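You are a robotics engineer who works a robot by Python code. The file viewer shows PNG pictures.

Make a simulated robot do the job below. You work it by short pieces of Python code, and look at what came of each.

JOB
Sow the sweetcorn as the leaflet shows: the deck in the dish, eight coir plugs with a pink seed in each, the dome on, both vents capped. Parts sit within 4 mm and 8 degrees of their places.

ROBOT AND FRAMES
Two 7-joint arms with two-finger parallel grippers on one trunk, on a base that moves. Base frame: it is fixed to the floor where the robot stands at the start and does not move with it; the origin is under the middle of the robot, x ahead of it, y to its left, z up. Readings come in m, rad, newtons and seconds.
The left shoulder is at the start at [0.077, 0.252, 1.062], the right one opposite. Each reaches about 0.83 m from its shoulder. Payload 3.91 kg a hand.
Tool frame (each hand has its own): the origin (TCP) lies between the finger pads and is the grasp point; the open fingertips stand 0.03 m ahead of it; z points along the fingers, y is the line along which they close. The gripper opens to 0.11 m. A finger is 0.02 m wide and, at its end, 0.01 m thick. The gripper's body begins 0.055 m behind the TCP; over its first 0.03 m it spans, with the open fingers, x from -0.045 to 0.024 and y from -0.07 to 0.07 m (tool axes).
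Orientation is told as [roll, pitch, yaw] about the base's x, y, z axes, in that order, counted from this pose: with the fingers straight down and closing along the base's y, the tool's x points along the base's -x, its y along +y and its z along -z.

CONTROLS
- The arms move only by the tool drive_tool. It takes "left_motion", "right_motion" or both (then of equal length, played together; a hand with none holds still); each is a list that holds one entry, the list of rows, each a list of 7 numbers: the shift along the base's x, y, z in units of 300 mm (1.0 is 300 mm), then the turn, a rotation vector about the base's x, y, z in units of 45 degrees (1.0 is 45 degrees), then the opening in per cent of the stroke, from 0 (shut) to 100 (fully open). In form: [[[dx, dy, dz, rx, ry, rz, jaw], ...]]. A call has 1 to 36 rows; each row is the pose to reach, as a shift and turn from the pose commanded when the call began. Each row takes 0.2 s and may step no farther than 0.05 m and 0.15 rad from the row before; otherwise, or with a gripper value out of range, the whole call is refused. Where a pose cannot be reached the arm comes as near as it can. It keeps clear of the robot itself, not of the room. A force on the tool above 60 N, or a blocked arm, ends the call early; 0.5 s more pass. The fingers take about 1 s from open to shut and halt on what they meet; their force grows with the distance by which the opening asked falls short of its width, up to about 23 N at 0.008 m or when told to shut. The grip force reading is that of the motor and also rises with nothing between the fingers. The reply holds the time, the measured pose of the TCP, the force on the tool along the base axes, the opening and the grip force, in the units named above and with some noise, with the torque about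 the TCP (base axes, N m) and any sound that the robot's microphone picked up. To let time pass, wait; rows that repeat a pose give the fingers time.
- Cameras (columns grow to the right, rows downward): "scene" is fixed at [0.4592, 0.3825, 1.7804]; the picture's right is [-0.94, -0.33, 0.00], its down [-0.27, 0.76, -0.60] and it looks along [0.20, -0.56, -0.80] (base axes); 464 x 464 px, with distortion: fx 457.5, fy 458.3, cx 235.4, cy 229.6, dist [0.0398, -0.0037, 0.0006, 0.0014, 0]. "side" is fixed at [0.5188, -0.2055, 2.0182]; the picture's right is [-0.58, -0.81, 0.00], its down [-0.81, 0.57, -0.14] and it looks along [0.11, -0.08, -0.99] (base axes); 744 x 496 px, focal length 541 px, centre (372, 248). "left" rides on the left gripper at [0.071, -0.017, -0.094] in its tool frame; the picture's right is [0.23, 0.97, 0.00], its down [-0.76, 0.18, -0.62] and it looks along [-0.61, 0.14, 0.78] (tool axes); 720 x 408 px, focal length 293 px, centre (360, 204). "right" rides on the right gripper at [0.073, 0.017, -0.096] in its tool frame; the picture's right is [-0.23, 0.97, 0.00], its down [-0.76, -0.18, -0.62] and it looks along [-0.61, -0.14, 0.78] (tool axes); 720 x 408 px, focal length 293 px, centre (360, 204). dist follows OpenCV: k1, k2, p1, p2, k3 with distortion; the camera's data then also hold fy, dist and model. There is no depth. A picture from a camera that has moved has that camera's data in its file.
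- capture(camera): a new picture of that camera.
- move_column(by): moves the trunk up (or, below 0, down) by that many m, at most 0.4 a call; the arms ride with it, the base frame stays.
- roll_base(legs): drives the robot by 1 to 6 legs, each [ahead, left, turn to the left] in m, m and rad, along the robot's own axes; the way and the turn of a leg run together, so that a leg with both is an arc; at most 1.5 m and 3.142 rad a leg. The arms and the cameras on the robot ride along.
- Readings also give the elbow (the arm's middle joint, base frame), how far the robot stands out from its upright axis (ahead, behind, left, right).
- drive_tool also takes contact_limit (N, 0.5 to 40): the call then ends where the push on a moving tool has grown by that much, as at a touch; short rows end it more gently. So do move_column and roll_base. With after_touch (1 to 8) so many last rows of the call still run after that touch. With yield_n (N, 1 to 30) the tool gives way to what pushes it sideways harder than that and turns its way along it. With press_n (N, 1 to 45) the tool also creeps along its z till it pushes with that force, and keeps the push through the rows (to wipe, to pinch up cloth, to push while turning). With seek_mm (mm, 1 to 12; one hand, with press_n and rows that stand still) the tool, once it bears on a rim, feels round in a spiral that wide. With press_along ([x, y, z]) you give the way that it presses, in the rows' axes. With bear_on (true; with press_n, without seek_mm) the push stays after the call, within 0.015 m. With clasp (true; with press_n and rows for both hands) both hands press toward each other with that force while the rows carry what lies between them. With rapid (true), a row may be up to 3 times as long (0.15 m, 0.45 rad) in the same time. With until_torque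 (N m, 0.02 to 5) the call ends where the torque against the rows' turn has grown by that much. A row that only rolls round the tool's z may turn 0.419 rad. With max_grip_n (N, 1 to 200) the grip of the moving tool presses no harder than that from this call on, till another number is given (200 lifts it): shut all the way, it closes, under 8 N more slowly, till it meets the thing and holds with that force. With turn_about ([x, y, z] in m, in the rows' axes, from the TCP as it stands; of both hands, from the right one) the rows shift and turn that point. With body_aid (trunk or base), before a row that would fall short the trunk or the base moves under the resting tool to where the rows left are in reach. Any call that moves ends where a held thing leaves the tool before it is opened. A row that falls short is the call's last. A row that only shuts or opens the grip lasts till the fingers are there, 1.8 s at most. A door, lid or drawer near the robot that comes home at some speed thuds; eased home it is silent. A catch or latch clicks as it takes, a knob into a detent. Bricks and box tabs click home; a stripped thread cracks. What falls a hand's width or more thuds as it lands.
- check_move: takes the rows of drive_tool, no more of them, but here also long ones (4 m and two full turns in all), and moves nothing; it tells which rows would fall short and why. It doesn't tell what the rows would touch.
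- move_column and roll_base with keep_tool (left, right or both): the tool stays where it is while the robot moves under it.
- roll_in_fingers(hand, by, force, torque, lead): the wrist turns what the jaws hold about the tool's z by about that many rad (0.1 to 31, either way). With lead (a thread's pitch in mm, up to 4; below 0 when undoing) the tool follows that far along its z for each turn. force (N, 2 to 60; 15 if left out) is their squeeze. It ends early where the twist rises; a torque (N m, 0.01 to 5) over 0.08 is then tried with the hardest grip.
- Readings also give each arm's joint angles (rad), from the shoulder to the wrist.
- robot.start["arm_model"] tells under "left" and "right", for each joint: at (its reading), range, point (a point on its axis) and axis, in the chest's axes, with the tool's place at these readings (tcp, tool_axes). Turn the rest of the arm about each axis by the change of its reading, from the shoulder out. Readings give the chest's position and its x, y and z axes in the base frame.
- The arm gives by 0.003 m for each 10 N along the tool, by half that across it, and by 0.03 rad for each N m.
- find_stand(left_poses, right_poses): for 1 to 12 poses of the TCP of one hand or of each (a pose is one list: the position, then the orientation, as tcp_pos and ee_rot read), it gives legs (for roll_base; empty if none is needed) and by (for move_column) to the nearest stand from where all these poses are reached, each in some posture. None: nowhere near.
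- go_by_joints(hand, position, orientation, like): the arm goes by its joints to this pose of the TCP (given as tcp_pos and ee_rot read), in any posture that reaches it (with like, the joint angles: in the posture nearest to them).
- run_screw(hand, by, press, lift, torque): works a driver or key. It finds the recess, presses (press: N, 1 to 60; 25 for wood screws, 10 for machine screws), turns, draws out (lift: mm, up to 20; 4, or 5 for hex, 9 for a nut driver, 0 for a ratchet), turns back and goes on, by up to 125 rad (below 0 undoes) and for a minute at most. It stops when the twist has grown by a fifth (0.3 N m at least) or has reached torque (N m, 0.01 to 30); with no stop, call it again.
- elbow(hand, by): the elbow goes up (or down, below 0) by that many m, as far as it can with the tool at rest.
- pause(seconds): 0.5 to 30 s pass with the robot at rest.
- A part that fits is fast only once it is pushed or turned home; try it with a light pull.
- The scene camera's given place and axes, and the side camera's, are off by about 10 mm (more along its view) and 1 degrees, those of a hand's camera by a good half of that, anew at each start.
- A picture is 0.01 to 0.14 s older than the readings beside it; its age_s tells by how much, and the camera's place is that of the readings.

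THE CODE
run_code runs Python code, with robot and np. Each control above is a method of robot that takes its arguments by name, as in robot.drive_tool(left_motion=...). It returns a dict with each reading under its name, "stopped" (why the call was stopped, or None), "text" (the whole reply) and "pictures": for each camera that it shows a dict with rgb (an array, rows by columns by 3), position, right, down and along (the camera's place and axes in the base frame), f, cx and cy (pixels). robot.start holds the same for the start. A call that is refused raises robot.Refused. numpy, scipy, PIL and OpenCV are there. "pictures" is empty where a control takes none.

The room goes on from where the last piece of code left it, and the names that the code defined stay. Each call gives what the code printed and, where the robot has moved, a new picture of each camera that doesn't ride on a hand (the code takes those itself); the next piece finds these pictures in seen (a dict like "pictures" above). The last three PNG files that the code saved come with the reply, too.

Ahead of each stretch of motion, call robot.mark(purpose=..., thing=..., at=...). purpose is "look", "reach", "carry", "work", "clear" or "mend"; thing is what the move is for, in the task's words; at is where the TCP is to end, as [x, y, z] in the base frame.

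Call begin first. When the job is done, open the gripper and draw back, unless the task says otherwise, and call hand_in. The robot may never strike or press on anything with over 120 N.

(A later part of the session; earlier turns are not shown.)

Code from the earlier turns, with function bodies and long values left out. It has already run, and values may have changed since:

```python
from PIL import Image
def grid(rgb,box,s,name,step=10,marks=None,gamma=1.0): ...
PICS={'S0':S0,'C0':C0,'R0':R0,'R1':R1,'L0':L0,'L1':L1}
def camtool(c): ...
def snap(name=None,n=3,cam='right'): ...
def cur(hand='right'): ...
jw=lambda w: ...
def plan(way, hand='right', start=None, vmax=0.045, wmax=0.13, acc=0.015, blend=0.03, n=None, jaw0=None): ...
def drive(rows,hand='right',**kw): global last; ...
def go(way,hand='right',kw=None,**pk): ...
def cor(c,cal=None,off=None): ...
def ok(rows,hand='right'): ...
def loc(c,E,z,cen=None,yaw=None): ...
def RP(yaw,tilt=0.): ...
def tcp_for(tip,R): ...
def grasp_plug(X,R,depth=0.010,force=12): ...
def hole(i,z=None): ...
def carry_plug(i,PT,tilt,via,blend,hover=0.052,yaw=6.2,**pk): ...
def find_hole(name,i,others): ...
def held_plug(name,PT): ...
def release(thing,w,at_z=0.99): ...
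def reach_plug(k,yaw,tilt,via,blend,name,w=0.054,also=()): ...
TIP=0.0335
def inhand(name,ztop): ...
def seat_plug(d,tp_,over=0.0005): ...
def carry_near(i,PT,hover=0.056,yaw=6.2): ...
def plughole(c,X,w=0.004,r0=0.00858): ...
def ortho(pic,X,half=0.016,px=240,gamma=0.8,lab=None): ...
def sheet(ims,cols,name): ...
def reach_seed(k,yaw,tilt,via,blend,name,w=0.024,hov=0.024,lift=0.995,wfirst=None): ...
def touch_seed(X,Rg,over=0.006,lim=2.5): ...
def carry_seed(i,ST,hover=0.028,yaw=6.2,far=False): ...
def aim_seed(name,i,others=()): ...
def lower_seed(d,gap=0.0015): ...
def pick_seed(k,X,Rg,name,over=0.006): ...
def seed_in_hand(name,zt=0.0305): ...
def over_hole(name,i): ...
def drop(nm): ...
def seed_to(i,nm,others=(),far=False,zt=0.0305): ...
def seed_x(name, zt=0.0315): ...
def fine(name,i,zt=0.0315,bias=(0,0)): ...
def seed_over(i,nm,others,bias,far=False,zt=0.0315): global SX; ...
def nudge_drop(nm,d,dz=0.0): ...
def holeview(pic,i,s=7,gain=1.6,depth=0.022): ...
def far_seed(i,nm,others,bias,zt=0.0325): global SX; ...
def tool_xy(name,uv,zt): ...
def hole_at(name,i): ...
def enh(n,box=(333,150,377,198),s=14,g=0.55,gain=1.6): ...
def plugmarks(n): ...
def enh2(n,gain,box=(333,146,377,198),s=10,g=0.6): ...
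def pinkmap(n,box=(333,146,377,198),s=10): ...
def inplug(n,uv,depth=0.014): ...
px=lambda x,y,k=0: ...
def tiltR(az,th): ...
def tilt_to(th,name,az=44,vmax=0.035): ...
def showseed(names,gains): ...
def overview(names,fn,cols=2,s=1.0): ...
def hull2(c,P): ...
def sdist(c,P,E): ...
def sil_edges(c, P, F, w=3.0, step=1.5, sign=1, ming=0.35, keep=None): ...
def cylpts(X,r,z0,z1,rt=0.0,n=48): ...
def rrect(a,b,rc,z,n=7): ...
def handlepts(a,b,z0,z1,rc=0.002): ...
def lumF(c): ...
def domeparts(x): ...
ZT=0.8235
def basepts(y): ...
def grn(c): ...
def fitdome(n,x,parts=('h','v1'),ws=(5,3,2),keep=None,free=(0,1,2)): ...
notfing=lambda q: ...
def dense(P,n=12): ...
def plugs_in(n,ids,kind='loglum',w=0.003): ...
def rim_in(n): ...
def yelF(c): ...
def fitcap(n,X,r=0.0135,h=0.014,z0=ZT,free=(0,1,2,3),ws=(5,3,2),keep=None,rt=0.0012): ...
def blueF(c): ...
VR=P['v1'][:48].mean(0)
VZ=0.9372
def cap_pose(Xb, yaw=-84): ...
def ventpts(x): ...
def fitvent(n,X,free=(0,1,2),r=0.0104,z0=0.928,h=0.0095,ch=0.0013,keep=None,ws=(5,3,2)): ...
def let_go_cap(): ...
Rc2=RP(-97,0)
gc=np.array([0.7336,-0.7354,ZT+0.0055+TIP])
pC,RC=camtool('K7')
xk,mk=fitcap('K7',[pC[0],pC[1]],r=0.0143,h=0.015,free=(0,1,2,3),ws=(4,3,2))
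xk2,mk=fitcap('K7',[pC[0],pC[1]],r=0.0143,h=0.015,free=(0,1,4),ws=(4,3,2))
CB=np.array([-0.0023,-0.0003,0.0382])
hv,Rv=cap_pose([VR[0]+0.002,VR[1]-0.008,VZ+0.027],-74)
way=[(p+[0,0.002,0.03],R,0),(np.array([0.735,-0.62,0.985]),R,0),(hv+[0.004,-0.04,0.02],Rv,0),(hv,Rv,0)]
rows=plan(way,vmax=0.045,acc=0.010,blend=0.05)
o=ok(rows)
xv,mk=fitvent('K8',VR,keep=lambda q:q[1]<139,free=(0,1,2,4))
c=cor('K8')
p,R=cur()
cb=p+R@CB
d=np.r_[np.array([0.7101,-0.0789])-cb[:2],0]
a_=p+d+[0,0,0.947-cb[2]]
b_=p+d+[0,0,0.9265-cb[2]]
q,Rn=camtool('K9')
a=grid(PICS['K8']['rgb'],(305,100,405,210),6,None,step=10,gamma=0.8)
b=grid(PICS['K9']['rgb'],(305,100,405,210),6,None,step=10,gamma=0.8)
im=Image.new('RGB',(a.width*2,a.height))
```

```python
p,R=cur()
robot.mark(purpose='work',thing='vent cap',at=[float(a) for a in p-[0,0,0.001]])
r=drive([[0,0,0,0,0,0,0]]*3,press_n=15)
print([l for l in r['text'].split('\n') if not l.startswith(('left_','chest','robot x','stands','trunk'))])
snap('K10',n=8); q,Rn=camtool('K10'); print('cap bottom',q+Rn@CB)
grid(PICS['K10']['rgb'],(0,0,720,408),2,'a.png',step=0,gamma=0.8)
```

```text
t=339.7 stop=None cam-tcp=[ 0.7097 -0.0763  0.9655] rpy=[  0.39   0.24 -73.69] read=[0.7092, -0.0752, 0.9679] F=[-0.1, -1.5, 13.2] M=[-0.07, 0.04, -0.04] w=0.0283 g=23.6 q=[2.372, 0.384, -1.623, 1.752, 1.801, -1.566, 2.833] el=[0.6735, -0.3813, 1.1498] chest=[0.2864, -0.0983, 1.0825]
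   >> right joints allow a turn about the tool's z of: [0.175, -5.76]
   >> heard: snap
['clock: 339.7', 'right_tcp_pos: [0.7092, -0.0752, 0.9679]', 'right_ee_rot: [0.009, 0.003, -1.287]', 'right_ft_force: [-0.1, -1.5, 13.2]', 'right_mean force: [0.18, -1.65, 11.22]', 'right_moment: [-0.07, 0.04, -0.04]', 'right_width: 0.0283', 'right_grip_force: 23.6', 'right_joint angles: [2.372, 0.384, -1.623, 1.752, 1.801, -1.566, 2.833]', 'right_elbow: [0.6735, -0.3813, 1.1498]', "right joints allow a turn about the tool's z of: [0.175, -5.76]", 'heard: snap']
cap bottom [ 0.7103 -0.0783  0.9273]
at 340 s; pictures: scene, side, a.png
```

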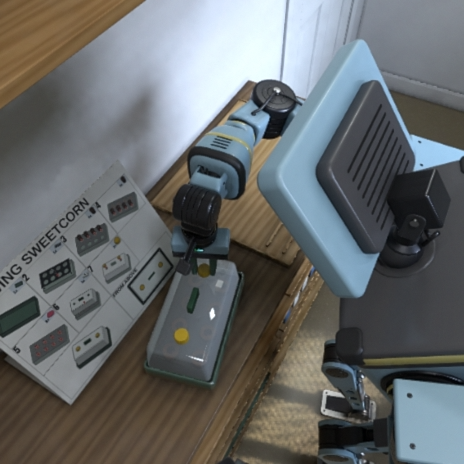

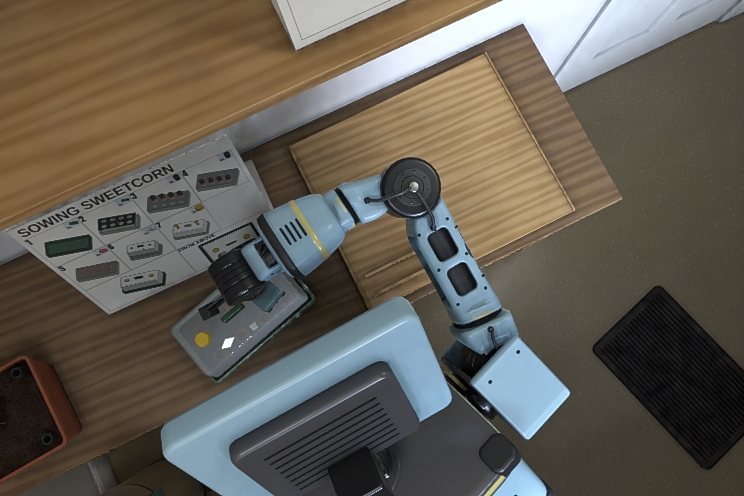

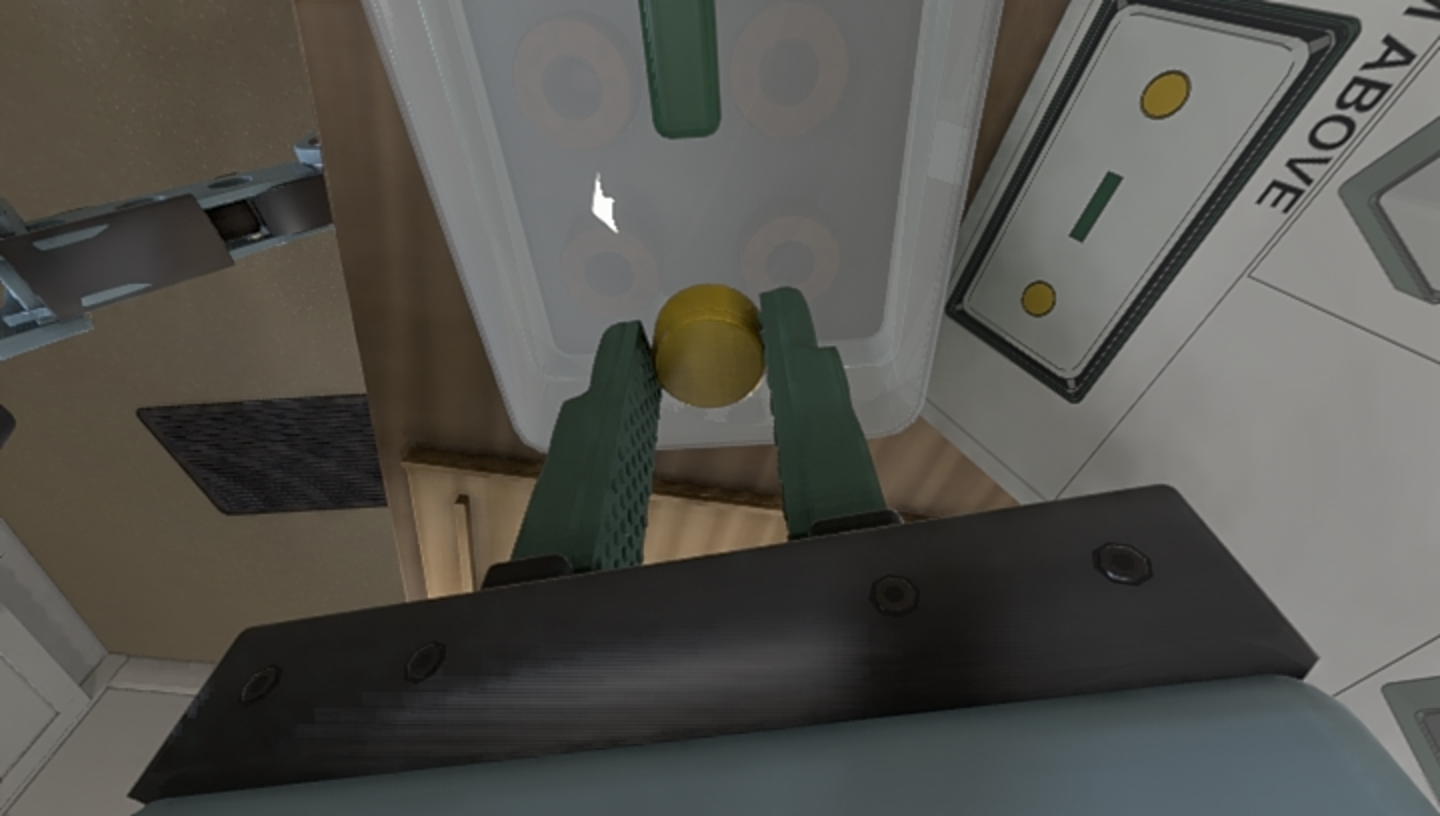

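```python
p,R=cur(); fin=np.array([0.64,-0.34,1.06])
robot.mark(purpose='clear',thing='vent cap',at=[float(a) for a in fin])
r=drive([[0,0,0.0048/0.3,0,0,0,0],[0,0,0.0048/0.3,0,0,0,jw(0.043)]])
p,R=cur()
way=[(p+[0,0,0.025],R,jw(0.043)),(p+[0,-0.008,0.07],R,jw(0.055)),(fin,RP(-60,0),100)]
rows=plan(way,vmax=0.04,acc=0.010,blend=0.035); o=ok(rows); print(o,len(rows)); assert o[0],o[1]
r=drive(rows)
snap('S9',n=10,cam='side'); snap('C9',n=10,cam='scene'); snap('L10',n=8,cam='left')
a=grid(PICS['S9']['rgb'],(160,235,330,395),4.5,None,step=0,gamma=0.7); b=grid(PICS['C9']['rgb'],(130,240,260,400),4.5,None,step=0,gamma=0.7)
im=Image.new('RGB',(a.width+b.width,a.height)); im.paste(a,(0,0)); im.paste(b,(a.width,0)); im.save('a.png')
grid(PICS['L10']['rgb'],(0,120,200,320),5,'b.png',step=0,gamma=0.7)
# before / after of the whole scene
a=Image.fromarray(np.asarray(PICS['S0']['rgb']).astype(np.uint8)); b=Image.fromarray(np.asarray(PICS['S9']['rgb']).astype(np.uint8))
im=Image.new('RGB',(a.width*2,a.height)); im.paste(a,(0,0)); im.paste(b,(a.width,0)); im.save('c.png')
```

```text
t=340.5 stop=None cam-tcp=[ 0.7105 -0.0754  0.9641] rpy=[  0.47   0.21 -73.66] read=[0.711, -0.0752, 0.9644] F=[0.0, 0.7, 0.7] M=[-0.03, -0.01, 0.0] w=0.043 g=0.0 q=[2.37, 0.384, -1.625, 1.756, 1.798, -1.564, 2.834] el=[0.6728, -0.3819, 1.1486] chest=[0.2871, -0.0973, 1.0821]
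   >> right joints allow a turn about the tool's z of: [0.175, -5.76]
(True, 'every row is in reach') 12
t=343.3 stop=None cam-tcp=[ 0.6394 -0.3406  1.0585] rpy=[ -0.41  -0.12 -60.29] read=[0.6396, -0.339, 1.0604] F=[-0.4, 0.1, 1.4] M=[0.0, 0.02, 0.01] w=0.1082 g=0.1 q=[2.552, 1.173, -1.419, 2.211, 2.053, -1.901, 2.365] el=[0.5426, -0.6049, 1.1389] chest=[0.2879, -0.0991, 1.0801]
   >> right joints allow a turn about the tool's z of: [0.698, -5.411]
at 343 s; pictures: scene, side, a.png, b.png, c.png
```

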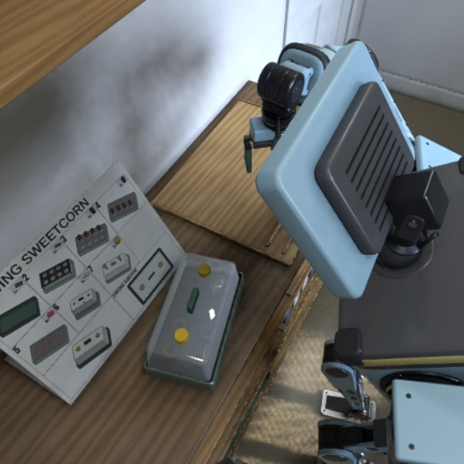

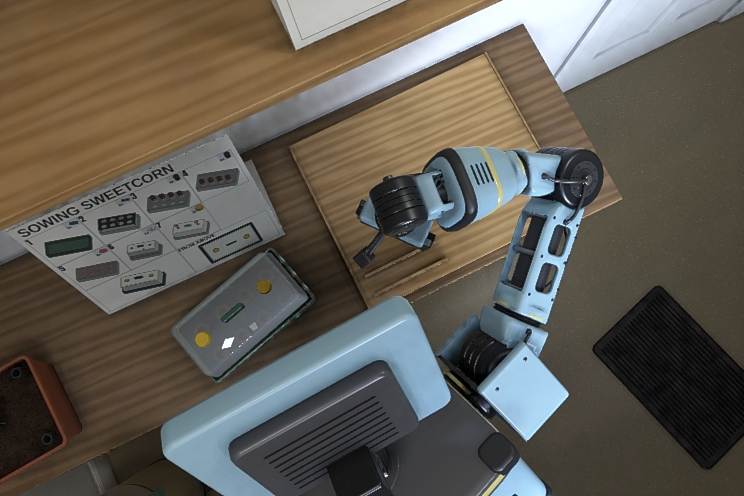

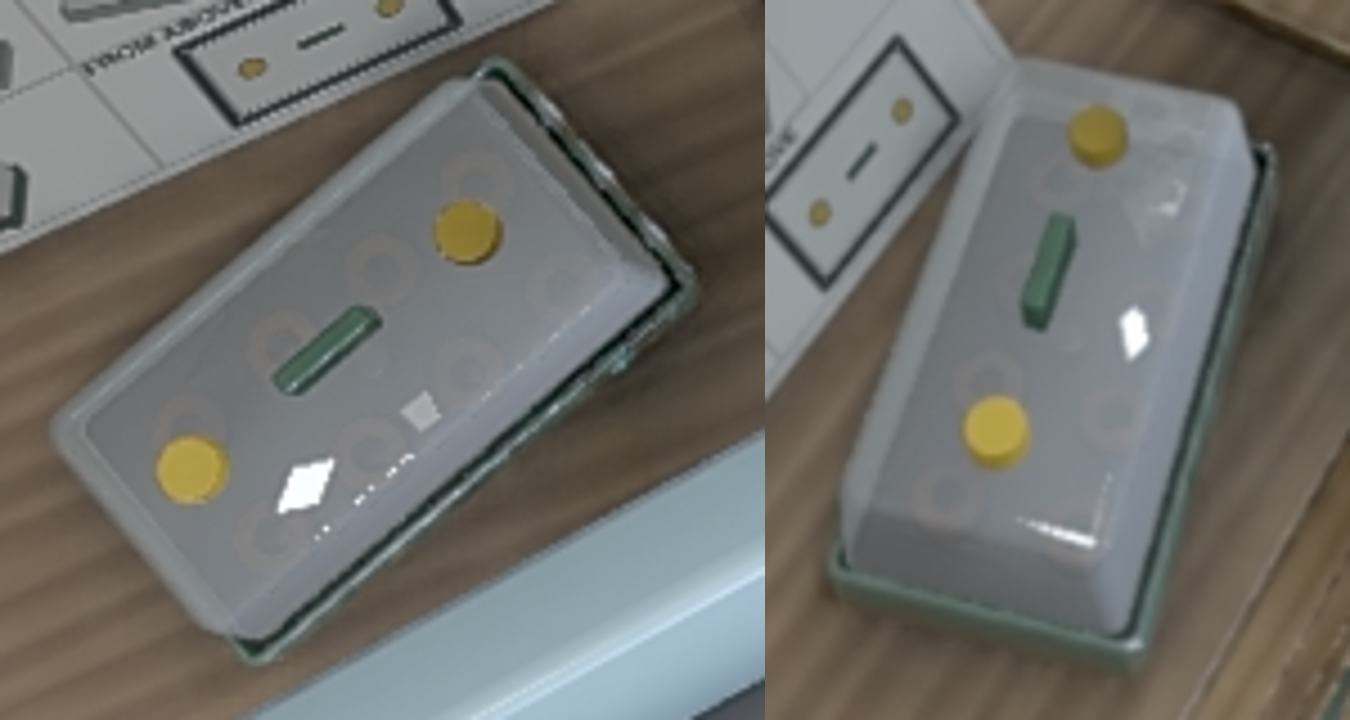

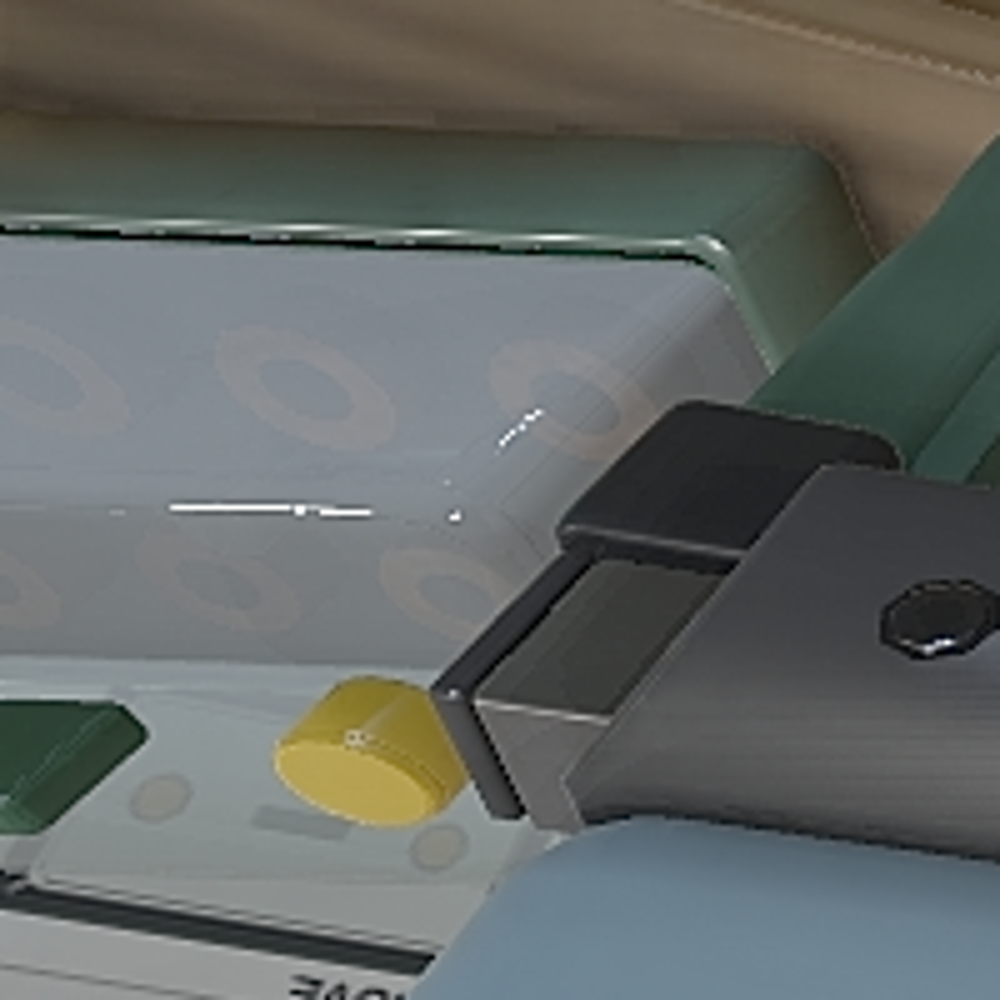

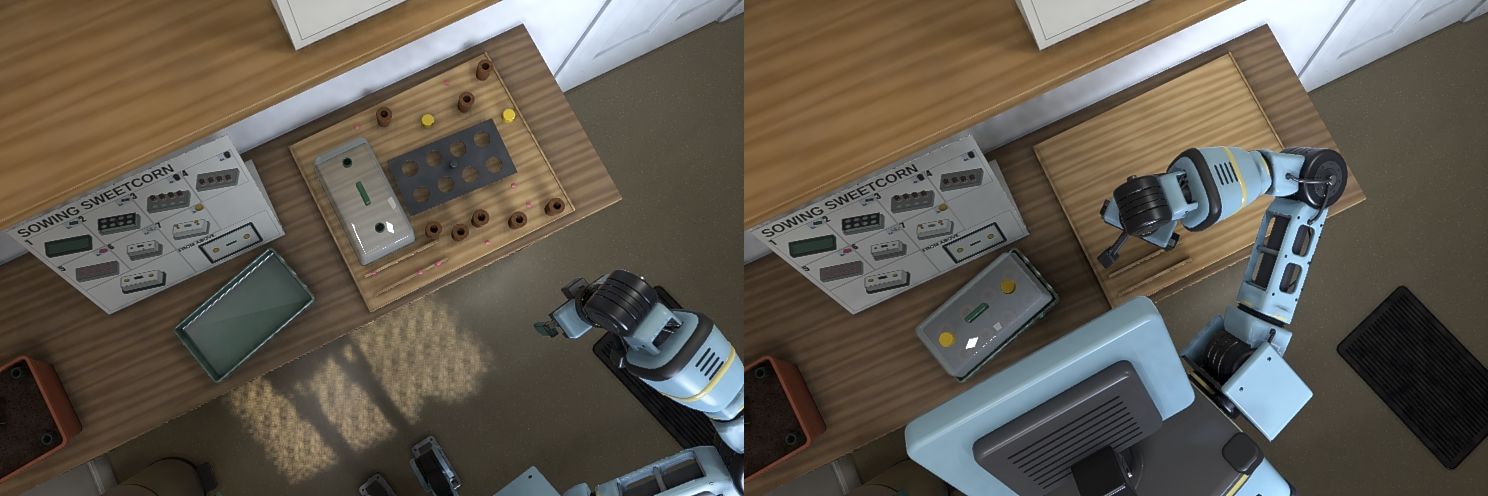

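Request:
hand_in()

```text
Handed in.
```

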